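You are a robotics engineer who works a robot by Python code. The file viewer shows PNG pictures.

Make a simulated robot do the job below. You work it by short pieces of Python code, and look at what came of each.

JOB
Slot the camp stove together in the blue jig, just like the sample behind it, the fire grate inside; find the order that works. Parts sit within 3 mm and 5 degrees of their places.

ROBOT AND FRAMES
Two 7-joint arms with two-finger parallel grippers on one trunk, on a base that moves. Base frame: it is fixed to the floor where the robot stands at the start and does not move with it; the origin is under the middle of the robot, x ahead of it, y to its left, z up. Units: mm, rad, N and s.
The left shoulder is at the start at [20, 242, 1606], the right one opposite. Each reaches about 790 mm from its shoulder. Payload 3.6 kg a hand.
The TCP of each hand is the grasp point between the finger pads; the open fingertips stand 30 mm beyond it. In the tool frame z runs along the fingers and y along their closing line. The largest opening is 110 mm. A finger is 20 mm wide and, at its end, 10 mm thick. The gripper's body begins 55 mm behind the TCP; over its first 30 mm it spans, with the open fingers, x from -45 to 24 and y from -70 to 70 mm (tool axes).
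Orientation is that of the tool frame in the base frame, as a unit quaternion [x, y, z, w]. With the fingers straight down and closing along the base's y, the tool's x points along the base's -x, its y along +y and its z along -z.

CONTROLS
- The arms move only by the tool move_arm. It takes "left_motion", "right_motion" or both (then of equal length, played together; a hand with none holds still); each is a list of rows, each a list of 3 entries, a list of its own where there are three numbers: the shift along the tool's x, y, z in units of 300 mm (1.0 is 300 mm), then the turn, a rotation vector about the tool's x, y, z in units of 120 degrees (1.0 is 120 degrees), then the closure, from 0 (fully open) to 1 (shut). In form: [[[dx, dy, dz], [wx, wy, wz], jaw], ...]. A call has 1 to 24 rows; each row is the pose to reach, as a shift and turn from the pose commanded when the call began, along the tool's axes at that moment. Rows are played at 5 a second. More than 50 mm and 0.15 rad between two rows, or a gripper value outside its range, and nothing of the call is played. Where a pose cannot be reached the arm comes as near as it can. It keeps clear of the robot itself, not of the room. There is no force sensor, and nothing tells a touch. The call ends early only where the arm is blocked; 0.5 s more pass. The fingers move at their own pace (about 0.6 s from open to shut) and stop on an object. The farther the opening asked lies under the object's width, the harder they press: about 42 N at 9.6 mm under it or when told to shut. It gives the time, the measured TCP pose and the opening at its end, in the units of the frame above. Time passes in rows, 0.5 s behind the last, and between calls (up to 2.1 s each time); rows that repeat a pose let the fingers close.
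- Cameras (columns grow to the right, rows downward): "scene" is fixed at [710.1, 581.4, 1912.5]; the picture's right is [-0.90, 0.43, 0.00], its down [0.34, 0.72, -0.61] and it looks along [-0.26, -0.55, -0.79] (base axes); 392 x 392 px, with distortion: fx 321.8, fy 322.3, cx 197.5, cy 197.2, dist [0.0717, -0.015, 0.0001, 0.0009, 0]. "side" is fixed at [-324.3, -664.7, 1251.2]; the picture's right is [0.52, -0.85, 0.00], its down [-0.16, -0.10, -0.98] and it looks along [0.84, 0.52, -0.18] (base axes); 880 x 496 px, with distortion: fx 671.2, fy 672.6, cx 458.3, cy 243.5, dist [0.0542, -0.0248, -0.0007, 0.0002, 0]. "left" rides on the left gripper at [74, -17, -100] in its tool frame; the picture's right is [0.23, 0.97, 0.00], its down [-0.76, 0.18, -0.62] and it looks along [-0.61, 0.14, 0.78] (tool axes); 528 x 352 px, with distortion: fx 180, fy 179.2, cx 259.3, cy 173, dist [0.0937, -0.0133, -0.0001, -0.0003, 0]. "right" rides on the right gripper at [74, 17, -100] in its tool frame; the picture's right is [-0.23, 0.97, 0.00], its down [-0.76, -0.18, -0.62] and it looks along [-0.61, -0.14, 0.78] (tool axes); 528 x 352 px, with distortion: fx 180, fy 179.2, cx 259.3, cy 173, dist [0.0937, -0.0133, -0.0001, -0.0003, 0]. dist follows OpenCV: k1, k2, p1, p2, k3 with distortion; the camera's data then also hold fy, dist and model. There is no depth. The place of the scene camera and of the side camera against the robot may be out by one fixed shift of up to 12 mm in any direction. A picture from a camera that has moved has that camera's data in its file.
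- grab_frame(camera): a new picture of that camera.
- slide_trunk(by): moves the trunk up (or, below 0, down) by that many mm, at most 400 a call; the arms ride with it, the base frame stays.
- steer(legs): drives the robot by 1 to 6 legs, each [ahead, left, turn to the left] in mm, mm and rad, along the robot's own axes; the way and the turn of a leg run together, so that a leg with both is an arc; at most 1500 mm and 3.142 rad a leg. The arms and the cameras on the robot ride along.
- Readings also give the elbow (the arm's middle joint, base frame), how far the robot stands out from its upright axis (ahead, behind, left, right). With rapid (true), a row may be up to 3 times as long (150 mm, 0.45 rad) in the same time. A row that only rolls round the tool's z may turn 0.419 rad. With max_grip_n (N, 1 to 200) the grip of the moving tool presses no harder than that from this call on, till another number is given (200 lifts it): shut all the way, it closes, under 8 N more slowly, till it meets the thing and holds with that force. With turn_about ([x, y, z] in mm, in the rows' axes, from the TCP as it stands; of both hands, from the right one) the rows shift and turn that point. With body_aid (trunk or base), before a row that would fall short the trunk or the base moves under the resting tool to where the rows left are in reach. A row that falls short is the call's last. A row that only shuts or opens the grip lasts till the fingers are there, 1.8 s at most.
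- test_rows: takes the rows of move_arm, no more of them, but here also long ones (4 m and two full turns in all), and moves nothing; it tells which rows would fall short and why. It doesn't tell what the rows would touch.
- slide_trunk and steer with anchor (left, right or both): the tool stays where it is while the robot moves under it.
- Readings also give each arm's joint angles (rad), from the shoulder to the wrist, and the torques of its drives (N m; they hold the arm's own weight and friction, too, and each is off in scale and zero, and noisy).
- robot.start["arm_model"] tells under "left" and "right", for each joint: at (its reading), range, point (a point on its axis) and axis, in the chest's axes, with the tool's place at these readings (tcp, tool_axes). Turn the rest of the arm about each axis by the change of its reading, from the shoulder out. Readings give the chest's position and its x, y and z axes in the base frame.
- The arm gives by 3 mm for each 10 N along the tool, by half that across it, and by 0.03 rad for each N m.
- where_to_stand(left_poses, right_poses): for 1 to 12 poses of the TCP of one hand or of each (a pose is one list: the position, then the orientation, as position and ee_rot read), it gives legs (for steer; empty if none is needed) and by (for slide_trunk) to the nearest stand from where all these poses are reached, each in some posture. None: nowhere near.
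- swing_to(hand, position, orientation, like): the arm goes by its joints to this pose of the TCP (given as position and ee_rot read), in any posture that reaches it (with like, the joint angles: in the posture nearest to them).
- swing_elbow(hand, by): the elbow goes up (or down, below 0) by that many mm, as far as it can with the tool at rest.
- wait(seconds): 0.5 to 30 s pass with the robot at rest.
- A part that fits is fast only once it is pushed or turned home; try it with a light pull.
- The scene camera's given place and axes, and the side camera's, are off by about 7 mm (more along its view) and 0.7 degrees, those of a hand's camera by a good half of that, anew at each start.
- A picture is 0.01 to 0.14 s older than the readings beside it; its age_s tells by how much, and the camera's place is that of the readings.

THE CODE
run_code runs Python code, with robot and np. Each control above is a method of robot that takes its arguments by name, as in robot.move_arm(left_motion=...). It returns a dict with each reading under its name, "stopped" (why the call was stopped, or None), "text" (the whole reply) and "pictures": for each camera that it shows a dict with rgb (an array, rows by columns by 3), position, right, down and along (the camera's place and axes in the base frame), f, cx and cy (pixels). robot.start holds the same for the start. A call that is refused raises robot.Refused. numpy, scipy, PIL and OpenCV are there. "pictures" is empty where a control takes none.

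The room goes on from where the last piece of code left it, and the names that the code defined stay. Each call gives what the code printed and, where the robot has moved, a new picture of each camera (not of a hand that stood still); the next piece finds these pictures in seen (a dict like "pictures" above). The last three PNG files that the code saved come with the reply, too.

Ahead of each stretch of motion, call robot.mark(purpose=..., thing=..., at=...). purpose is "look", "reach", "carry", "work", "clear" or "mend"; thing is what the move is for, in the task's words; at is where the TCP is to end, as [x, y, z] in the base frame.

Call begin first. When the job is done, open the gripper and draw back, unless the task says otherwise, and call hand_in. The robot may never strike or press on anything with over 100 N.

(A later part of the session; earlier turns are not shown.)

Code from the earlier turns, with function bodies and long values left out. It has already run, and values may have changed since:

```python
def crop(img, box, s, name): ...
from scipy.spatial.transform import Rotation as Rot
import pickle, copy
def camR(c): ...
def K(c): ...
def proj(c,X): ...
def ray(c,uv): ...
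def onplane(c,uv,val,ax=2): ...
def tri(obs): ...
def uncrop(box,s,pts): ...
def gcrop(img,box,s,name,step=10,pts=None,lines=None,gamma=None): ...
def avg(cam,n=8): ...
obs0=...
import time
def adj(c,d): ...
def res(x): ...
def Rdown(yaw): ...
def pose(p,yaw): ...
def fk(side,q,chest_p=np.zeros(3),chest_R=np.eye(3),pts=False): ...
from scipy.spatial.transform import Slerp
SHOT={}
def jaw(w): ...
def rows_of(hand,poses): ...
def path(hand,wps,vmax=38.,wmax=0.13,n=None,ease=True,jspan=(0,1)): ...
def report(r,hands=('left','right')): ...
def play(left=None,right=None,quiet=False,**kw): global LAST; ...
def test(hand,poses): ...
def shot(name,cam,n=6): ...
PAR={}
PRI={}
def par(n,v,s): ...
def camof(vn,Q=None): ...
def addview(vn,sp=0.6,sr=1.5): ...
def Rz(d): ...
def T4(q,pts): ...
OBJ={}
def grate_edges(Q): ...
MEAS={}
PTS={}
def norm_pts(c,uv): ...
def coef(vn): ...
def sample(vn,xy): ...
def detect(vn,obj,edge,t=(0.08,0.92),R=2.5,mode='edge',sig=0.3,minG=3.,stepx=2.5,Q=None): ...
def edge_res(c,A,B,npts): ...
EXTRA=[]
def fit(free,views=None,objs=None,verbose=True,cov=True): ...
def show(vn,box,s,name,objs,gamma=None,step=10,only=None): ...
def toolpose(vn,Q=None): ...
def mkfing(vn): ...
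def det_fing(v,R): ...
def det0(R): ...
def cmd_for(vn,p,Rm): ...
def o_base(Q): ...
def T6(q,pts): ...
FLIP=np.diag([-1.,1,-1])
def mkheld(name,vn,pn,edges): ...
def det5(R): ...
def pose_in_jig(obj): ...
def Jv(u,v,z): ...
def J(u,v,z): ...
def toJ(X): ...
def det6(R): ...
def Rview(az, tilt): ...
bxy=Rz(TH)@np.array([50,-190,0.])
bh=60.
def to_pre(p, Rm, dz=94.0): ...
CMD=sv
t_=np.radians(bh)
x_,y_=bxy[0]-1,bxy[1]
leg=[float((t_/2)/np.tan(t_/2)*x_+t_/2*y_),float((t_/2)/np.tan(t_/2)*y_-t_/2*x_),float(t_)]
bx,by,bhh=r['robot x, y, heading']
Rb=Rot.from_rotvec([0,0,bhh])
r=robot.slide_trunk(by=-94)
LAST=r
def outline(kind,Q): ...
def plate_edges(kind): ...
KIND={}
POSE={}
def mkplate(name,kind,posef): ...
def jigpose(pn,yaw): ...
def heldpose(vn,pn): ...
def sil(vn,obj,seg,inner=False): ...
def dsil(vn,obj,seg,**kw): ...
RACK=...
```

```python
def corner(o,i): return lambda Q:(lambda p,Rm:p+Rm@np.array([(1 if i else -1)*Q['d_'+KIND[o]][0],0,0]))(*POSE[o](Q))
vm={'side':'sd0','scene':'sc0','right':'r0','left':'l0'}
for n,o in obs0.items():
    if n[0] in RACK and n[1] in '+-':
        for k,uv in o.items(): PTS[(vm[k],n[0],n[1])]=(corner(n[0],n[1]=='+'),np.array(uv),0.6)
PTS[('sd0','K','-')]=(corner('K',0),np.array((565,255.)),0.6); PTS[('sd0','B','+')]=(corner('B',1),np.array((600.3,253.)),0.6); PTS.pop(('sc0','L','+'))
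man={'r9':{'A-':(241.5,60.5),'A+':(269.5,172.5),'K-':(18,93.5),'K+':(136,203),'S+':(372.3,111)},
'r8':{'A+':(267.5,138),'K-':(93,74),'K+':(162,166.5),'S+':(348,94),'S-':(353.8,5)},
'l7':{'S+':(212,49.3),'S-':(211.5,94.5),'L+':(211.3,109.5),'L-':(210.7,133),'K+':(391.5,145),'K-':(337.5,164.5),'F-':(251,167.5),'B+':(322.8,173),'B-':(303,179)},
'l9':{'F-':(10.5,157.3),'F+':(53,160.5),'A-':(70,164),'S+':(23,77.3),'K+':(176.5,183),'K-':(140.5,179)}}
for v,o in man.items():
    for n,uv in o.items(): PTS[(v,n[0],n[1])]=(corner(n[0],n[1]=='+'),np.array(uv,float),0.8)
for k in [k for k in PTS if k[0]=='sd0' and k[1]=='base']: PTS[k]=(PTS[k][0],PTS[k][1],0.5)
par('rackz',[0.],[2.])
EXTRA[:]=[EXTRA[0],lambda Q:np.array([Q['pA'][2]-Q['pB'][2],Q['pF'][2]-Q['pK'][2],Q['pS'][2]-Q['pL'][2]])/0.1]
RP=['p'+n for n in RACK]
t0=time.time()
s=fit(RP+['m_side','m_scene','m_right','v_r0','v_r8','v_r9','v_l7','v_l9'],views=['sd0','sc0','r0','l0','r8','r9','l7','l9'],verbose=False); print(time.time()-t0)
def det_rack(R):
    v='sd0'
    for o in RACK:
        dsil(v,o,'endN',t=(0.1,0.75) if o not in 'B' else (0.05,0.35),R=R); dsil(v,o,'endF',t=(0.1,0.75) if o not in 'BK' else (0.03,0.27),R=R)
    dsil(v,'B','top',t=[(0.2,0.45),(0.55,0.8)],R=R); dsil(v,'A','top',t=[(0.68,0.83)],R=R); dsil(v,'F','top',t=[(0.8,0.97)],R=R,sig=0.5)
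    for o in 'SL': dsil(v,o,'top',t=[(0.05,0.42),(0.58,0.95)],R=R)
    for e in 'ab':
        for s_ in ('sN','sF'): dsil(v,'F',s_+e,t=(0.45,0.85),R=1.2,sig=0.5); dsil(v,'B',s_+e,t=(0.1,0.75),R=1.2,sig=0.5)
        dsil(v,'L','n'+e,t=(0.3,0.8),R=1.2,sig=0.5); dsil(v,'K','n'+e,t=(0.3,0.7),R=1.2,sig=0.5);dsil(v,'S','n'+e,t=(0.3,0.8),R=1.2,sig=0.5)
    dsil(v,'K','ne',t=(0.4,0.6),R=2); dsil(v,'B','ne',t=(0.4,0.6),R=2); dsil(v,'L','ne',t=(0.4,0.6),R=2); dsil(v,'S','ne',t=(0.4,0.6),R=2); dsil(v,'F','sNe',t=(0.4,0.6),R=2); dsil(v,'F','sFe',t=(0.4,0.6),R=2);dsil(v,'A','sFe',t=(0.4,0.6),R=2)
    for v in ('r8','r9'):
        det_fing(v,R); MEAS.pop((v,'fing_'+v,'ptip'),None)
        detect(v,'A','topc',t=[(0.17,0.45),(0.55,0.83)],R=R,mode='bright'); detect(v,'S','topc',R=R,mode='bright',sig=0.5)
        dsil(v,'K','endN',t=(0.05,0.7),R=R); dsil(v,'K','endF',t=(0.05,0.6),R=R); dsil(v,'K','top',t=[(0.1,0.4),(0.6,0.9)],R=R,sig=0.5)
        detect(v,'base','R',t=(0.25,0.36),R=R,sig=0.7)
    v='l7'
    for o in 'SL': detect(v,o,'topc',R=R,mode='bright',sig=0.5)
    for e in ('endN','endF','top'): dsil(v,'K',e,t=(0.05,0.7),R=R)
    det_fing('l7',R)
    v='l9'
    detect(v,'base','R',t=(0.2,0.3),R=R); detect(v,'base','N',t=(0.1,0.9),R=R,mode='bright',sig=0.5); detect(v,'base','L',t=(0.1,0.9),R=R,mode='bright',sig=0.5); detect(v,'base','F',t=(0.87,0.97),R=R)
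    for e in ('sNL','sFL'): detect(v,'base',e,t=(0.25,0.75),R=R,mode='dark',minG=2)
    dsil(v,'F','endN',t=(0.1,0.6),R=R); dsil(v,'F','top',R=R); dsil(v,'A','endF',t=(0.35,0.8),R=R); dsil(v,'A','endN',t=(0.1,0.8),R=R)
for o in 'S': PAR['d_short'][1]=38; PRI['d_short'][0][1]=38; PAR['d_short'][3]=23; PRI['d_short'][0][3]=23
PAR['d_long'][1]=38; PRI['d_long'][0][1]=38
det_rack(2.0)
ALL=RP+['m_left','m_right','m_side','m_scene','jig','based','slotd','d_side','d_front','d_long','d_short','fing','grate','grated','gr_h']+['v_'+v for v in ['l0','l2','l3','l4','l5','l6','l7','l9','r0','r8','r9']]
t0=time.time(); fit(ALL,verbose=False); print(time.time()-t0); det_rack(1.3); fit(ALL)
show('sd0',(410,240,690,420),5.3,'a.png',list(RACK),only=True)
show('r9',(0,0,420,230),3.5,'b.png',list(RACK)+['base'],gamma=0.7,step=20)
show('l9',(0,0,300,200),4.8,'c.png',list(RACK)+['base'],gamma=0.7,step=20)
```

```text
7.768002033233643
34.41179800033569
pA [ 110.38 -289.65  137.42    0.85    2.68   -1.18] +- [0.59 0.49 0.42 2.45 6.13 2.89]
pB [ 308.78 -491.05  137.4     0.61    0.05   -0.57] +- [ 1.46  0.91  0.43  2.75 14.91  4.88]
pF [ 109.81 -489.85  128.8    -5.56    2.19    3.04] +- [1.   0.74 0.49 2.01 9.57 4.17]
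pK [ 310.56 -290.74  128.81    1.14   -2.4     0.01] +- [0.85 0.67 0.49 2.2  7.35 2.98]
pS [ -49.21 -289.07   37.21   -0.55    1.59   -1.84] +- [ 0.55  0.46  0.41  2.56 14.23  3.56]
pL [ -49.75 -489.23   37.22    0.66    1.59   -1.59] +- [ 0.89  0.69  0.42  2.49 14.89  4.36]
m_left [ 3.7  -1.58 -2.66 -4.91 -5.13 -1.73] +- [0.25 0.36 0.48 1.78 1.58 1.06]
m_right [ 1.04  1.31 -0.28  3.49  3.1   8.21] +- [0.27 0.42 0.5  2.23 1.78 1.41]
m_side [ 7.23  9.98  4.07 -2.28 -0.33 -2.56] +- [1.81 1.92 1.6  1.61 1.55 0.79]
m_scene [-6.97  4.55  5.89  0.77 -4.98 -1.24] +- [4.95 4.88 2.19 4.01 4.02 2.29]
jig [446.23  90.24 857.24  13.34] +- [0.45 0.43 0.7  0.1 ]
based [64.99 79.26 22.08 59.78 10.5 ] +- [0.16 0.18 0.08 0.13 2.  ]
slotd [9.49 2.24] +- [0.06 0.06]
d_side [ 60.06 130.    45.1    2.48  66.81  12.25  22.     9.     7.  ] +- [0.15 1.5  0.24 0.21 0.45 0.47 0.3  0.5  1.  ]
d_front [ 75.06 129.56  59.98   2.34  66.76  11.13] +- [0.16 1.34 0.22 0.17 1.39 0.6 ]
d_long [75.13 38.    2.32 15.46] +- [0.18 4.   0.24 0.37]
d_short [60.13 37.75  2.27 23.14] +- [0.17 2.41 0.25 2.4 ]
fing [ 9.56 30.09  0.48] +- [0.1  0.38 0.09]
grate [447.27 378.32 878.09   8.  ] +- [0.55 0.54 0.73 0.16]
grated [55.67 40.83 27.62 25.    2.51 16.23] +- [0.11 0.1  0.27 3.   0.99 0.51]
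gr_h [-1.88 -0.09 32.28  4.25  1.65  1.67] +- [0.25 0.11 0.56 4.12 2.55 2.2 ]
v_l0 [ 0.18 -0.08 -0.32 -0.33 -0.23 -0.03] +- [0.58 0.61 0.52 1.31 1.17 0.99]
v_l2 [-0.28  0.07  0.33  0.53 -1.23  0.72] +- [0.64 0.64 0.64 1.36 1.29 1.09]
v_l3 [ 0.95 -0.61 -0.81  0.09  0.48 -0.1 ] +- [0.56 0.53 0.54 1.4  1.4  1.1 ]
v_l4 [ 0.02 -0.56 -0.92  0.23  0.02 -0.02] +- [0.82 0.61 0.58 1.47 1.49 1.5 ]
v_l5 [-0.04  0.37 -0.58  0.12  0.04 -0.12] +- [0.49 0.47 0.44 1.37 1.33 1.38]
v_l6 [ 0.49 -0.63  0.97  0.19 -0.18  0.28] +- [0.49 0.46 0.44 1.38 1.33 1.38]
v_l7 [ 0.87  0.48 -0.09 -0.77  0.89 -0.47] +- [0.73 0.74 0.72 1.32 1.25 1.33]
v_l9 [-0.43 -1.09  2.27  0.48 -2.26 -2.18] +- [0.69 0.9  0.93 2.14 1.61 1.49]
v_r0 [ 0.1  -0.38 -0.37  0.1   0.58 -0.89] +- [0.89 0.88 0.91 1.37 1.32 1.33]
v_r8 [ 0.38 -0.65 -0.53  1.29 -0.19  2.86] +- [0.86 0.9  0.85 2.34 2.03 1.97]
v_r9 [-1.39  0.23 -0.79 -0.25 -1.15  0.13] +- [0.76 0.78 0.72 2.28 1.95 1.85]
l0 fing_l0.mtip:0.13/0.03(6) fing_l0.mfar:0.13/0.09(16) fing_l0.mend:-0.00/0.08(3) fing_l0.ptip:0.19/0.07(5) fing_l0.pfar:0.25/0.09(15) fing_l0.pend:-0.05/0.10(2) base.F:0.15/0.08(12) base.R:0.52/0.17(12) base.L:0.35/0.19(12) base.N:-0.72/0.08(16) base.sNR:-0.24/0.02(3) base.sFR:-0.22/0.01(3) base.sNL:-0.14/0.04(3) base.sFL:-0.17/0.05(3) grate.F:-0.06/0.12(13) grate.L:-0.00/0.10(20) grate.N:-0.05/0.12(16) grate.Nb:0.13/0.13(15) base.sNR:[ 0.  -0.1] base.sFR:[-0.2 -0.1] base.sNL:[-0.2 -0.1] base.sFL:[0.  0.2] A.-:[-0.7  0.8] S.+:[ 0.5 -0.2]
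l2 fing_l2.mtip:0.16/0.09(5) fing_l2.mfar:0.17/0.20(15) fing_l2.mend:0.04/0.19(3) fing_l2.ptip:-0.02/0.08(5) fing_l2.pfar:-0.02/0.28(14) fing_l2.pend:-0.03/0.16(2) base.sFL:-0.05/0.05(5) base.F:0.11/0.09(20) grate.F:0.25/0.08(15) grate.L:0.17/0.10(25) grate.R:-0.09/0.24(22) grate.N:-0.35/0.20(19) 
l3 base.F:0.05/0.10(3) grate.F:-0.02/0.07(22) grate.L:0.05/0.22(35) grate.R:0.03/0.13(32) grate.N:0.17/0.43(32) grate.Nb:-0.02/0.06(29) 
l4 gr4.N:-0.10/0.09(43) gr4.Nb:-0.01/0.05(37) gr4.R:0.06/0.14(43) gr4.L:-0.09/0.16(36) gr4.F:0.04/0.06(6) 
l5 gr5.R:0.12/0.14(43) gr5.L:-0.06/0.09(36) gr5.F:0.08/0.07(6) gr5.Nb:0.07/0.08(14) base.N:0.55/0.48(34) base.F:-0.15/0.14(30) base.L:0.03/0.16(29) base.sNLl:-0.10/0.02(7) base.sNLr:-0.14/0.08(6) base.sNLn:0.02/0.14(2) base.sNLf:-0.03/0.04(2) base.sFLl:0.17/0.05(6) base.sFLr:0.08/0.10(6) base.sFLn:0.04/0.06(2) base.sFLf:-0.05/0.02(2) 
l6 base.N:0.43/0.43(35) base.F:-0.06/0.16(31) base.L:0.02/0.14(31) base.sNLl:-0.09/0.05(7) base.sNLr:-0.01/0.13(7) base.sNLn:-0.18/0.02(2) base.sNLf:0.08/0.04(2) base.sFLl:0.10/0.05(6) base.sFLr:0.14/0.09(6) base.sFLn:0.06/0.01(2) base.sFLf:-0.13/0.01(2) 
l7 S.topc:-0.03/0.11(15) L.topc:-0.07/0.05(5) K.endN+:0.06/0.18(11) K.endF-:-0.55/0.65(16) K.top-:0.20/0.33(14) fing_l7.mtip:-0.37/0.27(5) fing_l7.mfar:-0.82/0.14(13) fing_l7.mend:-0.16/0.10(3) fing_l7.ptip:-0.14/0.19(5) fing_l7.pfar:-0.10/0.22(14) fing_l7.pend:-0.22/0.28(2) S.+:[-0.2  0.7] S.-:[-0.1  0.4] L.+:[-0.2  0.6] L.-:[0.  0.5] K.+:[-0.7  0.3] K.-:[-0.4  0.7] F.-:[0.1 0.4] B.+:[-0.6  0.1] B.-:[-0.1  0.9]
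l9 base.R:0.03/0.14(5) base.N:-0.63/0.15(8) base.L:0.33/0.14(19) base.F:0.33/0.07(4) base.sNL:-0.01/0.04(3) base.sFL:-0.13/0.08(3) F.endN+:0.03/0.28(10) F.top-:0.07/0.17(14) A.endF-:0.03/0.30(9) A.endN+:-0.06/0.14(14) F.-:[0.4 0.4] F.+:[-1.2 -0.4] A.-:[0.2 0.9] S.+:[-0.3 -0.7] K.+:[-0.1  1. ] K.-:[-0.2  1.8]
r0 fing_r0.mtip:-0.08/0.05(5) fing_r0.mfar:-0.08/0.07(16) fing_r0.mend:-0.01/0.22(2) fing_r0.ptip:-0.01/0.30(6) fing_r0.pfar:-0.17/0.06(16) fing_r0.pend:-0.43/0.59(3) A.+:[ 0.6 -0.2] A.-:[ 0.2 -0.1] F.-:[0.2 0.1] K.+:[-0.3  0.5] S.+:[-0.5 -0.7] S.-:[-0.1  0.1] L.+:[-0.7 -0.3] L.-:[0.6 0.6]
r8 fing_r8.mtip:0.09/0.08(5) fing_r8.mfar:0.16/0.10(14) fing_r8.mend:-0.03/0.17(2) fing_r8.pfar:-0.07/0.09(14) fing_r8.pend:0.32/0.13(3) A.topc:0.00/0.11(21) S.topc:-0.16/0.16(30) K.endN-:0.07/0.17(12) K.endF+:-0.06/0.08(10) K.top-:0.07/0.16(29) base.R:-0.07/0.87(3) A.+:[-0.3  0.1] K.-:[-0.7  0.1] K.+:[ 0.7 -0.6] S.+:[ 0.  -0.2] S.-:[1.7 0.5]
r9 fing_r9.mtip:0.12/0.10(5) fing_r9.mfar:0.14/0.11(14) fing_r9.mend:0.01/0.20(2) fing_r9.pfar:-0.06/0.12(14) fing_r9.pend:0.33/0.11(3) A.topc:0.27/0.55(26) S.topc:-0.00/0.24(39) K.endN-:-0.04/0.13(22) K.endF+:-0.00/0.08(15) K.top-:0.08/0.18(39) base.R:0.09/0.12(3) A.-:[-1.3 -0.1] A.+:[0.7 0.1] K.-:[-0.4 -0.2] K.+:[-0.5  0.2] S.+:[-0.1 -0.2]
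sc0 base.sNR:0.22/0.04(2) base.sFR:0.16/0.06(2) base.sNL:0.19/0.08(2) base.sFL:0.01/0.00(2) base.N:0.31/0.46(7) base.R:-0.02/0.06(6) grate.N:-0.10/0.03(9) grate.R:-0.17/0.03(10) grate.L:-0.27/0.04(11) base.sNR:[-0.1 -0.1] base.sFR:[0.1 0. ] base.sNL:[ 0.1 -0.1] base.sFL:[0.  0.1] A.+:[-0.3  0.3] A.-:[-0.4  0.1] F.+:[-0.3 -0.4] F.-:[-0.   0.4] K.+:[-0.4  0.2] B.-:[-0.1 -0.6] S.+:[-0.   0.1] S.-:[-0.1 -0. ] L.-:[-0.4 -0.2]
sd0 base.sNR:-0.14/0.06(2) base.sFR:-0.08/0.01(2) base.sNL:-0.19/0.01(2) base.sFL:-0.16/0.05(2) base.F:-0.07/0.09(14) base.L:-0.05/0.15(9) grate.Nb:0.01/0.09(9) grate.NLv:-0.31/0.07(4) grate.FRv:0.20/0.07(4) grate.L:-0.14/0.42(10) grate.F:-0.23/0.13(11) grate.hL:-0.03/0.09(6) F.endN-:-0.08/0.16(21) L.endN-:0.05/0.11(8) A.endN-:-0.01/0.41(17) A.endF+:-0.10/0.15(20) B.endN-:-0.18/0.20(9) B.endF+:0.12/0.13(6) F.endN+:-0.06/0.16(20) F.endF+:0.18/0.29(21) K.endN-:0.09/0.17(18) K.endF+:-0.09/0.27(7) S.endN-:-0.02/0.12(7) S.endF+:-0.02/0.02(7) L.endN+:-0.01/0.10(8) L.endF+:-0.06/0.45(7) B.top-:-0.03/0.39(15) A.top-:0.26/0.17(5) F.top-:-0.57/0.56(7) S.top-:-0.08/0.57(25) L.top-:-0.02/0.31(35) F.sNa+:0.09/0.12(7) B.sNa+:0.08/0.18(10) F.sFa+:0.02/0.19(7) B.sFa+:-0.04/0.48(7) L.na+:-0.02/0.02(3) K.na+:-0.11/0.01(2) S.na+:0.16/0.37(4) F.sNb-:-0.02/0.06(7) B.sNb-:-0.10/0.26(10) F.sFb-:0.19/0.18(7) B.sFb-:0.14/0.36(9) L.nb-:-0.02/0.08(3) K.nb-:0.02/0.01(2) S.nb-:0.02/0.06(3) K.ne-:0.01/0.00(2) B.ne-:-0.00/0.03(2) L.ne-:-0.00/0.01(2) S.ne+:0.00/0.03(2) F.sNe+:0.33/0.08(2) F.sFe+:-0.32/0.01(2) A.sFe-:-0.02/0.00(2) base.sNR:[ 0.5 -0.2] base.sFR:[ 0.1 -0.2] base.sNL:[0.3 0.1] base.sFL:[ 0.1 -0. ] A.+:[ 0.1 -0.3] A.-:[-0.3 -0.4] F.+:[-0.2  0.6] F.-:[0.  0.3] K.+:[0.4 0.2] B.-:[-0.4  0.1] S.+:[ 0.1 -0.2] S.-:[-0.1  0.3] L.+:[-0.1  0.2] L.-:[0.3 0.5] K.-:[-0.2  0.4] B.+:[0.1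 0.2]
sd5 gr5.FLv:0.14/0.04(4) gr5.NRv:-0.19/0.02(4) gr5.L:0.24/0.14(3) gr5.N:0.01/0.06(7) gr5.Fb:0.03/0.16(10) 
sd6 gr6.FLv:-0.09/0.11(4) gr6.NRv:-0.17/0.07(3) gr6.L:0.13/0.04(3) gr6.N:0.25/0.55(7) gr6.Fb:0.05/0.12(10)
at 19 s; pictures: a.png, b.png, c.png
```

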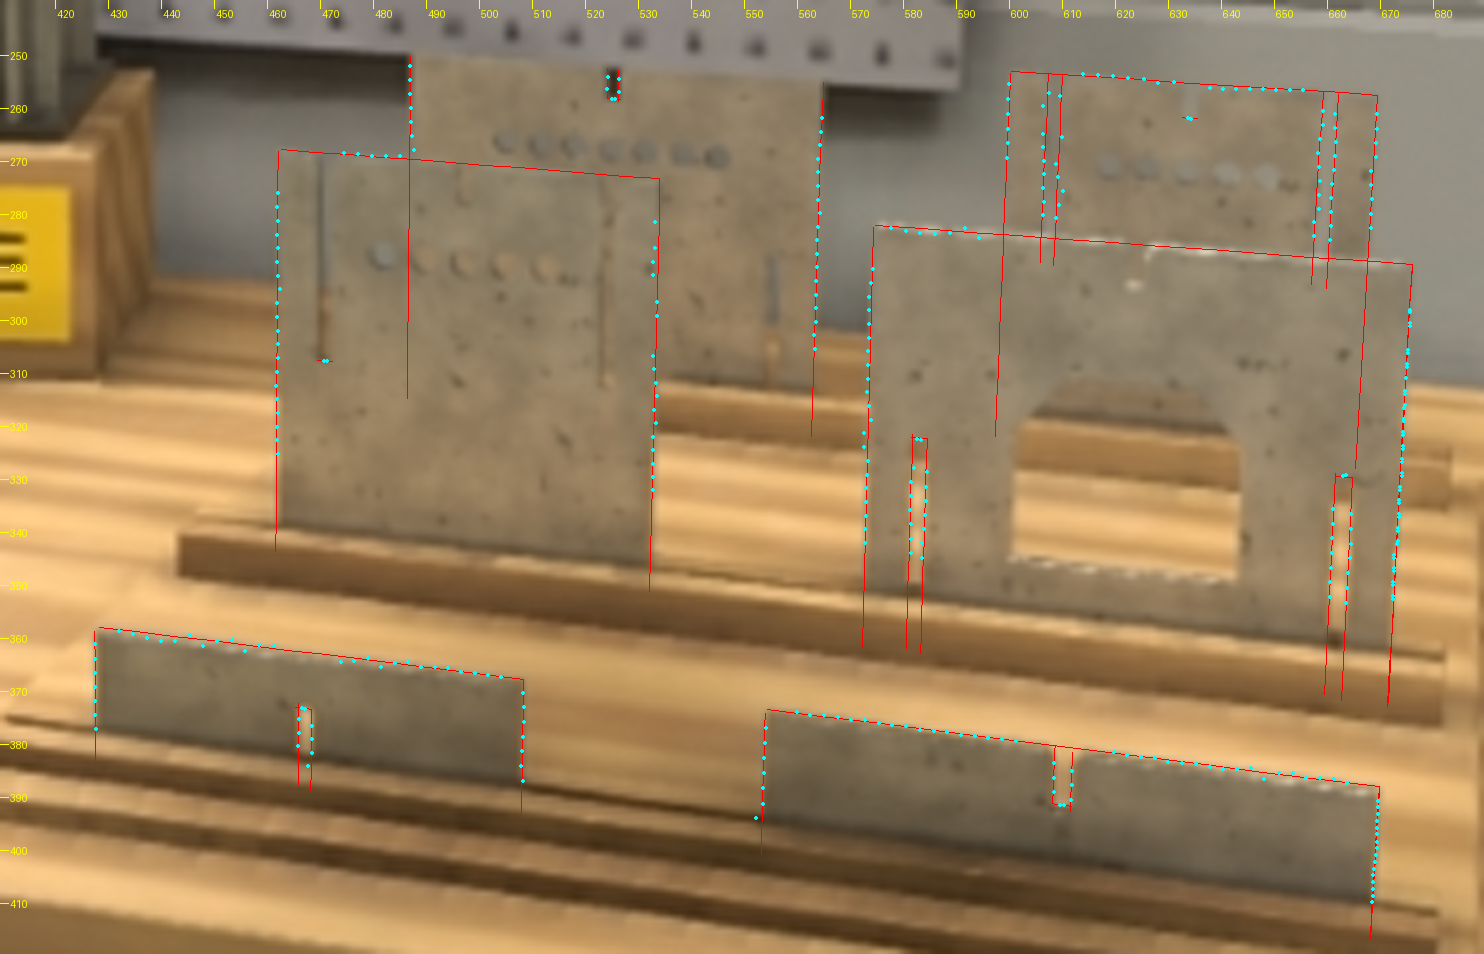

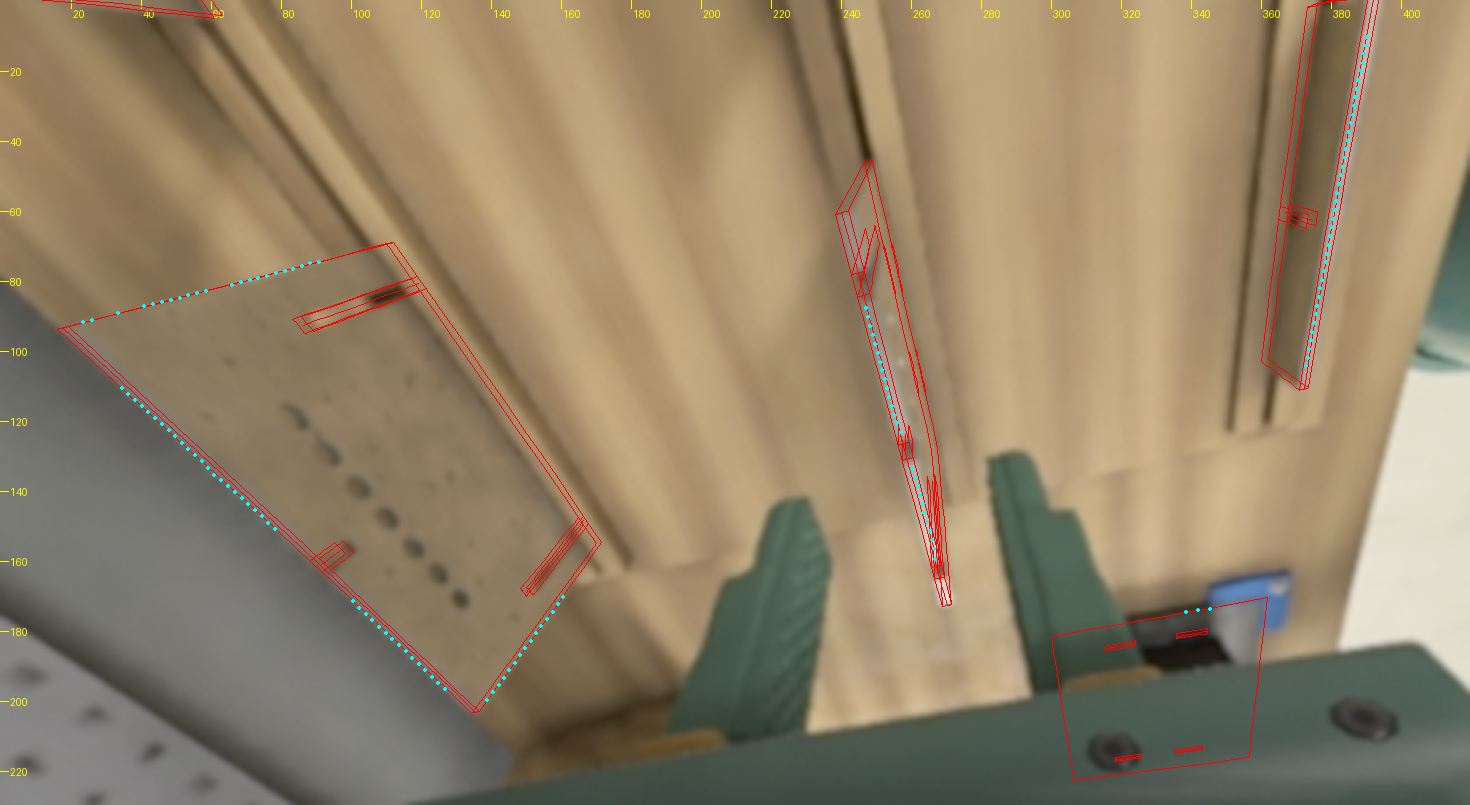

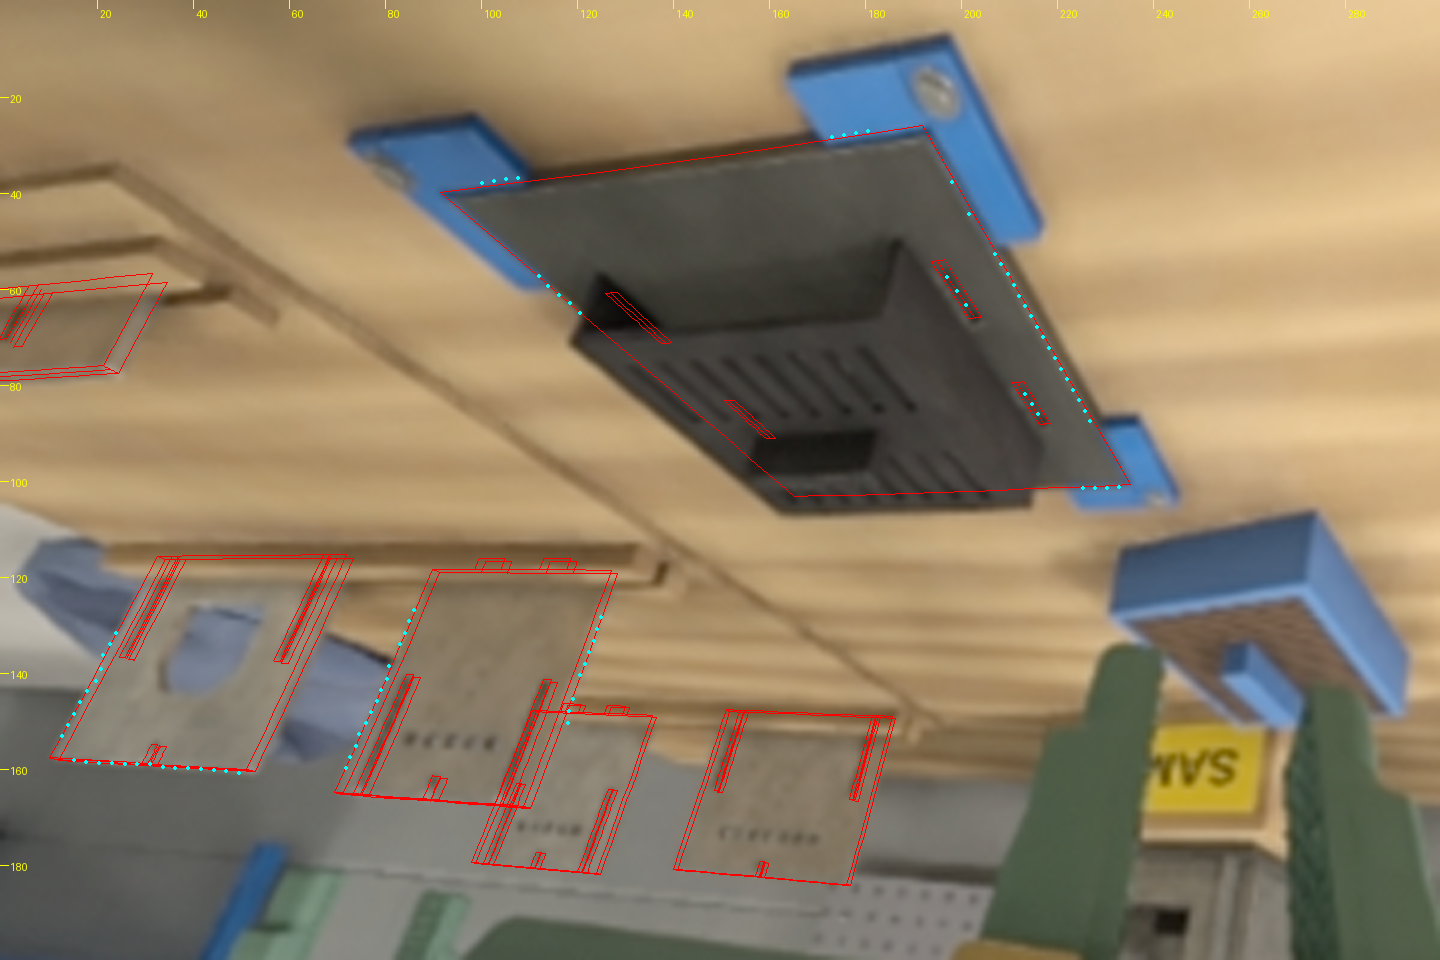

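```python
par('d_long',[75,30,2.3,15.3],[0.2,1,0.3,0.5]); par('d_short',[60,30,2.3,15.3],[0.2,1,0.3,0.5]); PAR['thick'][:]=1.5
PAR['d_side'][[0,2,8]]=60,45,7.5; PAR['d_front'][[0,1,2]]=75,130,60
TH=PAR['jig'][3]
pt,Rt=toolpose('r9'); print(pt,toJ(pt),1000*(Rot.from_matrix(Rt)*Rdown(TH+90).inv()).as_rotvec(), 1000*(Rot.from_quat(LAST['right_ee_rot'])*Rdown(TH+90).inv()).as_rotvec())
CMD['right'][0]=0.5*(pt+np.array(LAST['right_position'])); CMD['right'][1]=Rot.from_matrix(Rt); SHOT['r9']['cmd']=copy.deepcopy(CMD)
p,Rm=cmd_for('r9',J(110.3,-289.7,137.4-12),Rdown(TH+90))
ps=path('right',[(p+[0,0,45],Rm,jaw(34)),(p,Rm,jaw(20))],vmax=20)
print(len(ps)); t=test('right',ps+[(p,Rm,1.0)])
r=play(right=ps+[(p,Rm,1.0)])
shot('r10','right'); addview('r10',1.0); mkfing('r10'); shot('l10','left'); shot('sd10','side')
par('hA',[0,0,-12,0,0,0],[3,0.4,3,6,30,6]); mkplate('A10','side',heldpose('r10','hA'))
gcrop(SHOT['r10']['rgb'],(190,20,330,215),6,'a.png',gamma=0.7)
show('r10',(190,20,330,215),6,'b.png',['A10'],gamma=0.7)
```

```text
[ 620.846 -171.14  1069.111] [ 109.596 -294.616  211.869] [  0.611  -2.051 -12.971] [ -0.912  -4.38  -10.266]
6
every row is in reach
right pos [ 621.  -166.8  981.6] J [ 110.747 -290.429  124.358] read-cmd [ 0.976 -0.826 -0.736] drot mrad [-1.24  -1.568  3.782] w 3.8
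   q [-0.272, 1.662, -0.351, 2.063, 1.599, -1.107, 0.11] tau [5.08, 16.45, 3.77, 2.16, 0.36, -0.07, 0.17] elbow [602.3, -396.0, 1346.4]
t 20.8 stopped None chest [100.6, -159.1, 1338.1] base [91.5, -174.9, 1.042]
at 21 s; pictures: scene, right, side, a.png, b.png
```

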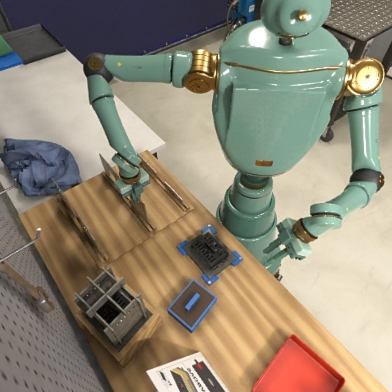

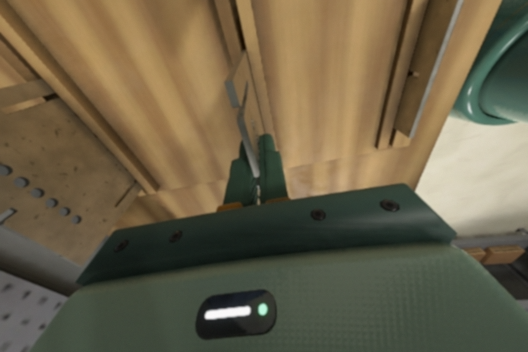

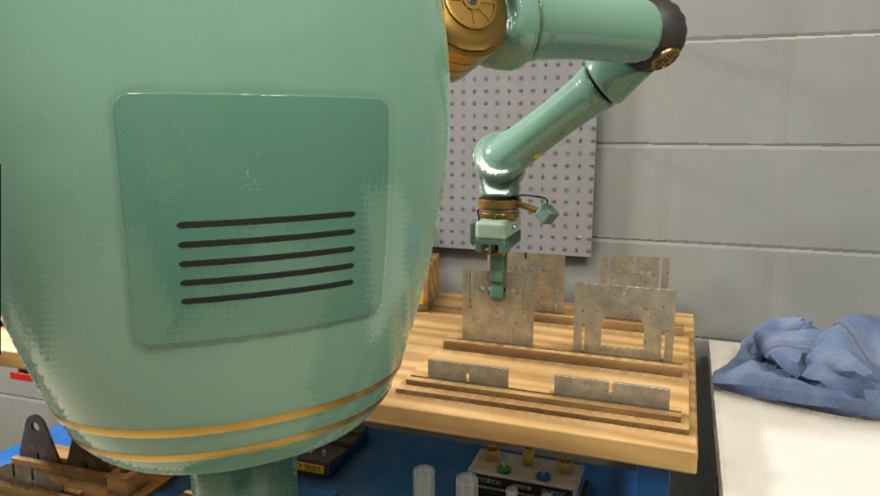

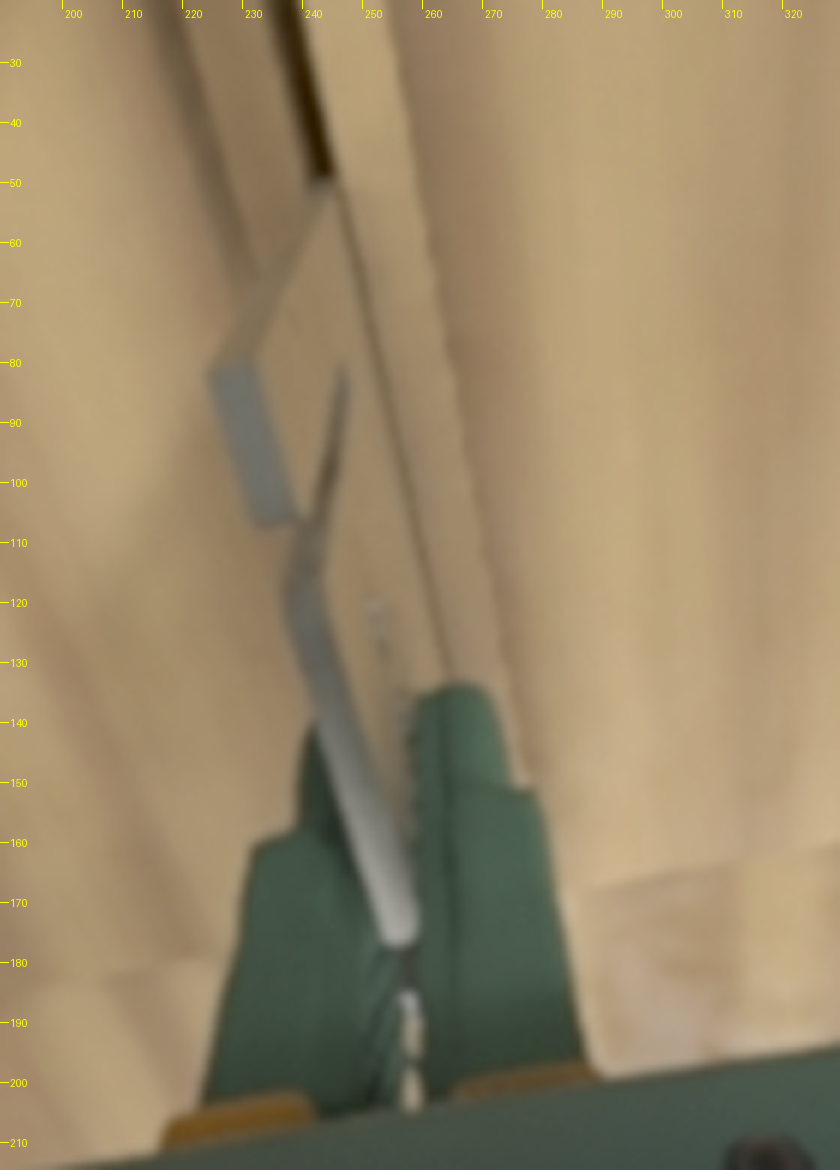

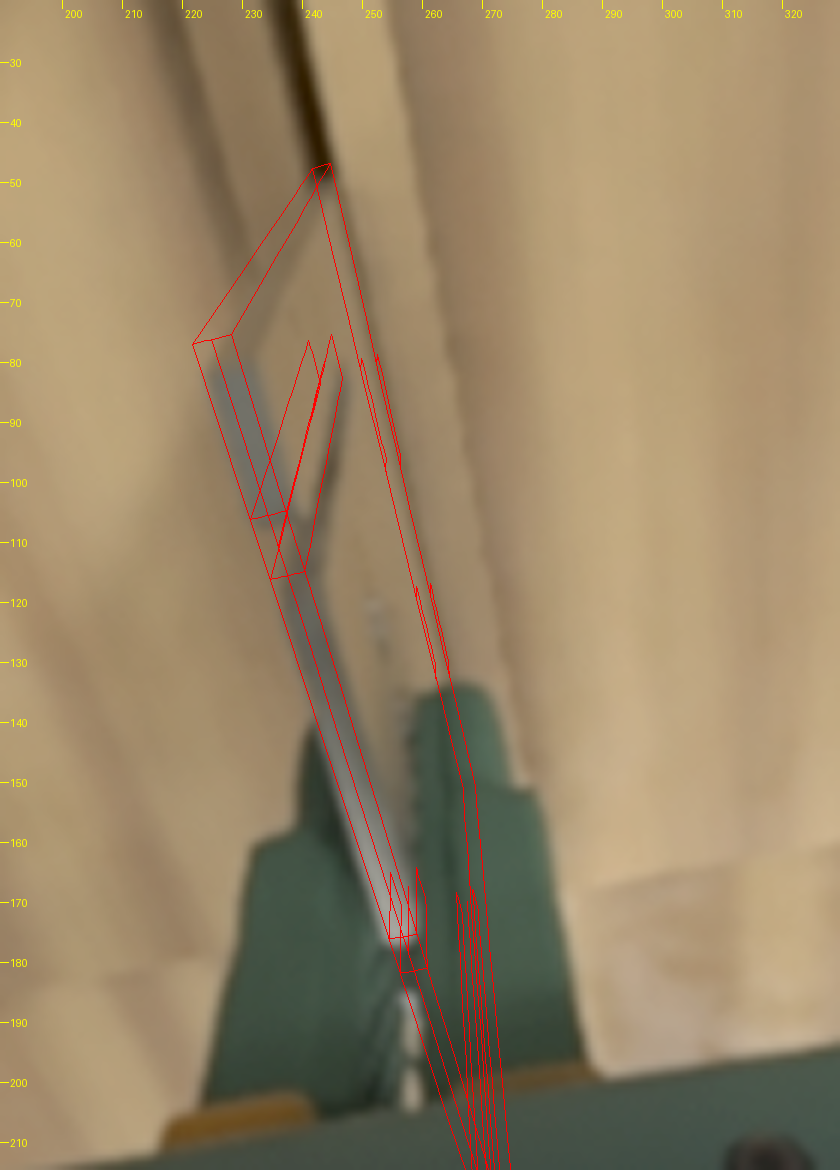

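```python
p0,Rc,_=CMD['right']; off=p0-J(110.3,-289.7,137.4-12)
R1=Rot.from_rotvec([0,0,np.pi/2])*Rc; sl=Slerp([0,1],Rot.concatenate([Rc,R1]))
pj=J(0,60,118+7.5+35)+off
ps=path('right',[(p0+[0,0,30],Rc,1.),(J(100,-255,186)+off,sl(0.08),1.),(J(45,-90,196)+off,sl(0.65),1.),(J(5,40,188)+off,sl(0.97),1.),(pj,R1,1.)],vmax=34)
print(len(ps)); t=test('right',ps)
if 'every row' in t['text']:
    robot.mark(purpose='carry',thing='first side wall',at=[float(a) for a in J(0,60,118)])
    r=play(right=ps)
    shot('r11','right'); addview('r11',1.5,3); mkfing('r11'); shot('l11','left'); addview('l11',1.5,3); shot('sc11','scene')
    mkplate('A11','side',heldpose('r11','hA'))
    gcrop(SHOT['r11']['rgb'],(180,0,400,215),6,'a.png',gamma=0.7)
    show('r11',(180,0,400,215),6,'b.png',['A11','base'],gamma=0.7)
    show('l11',(70,0,270,200),6,'c.png',['A11','base'],gamma=0.7)
```

```text
15
every row is in reach
right pos [ 430.5  150.2 1016.9] J [ -1.471  61.972 159.658] read-cmd [-1.513  1.359 -0.536] drot mrad [-5.959 -0.697  3.724] w 3.8
   q [0.895, 0.417, -0.99, 1.653, 1.754, -2.286, -0.548] tau [13.33, 1.21, 5.26, 7.44, 0.33, -0.15, 0.23] elbow [526.1, -118.0, 1153.1]
t 25.1 stopped None chest [99.8, -158.9, 1338.8] base [91.5, -174.9, 1.042]
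at 25 s; pictures: scene, right, side, a.png, b.png, c.png
```

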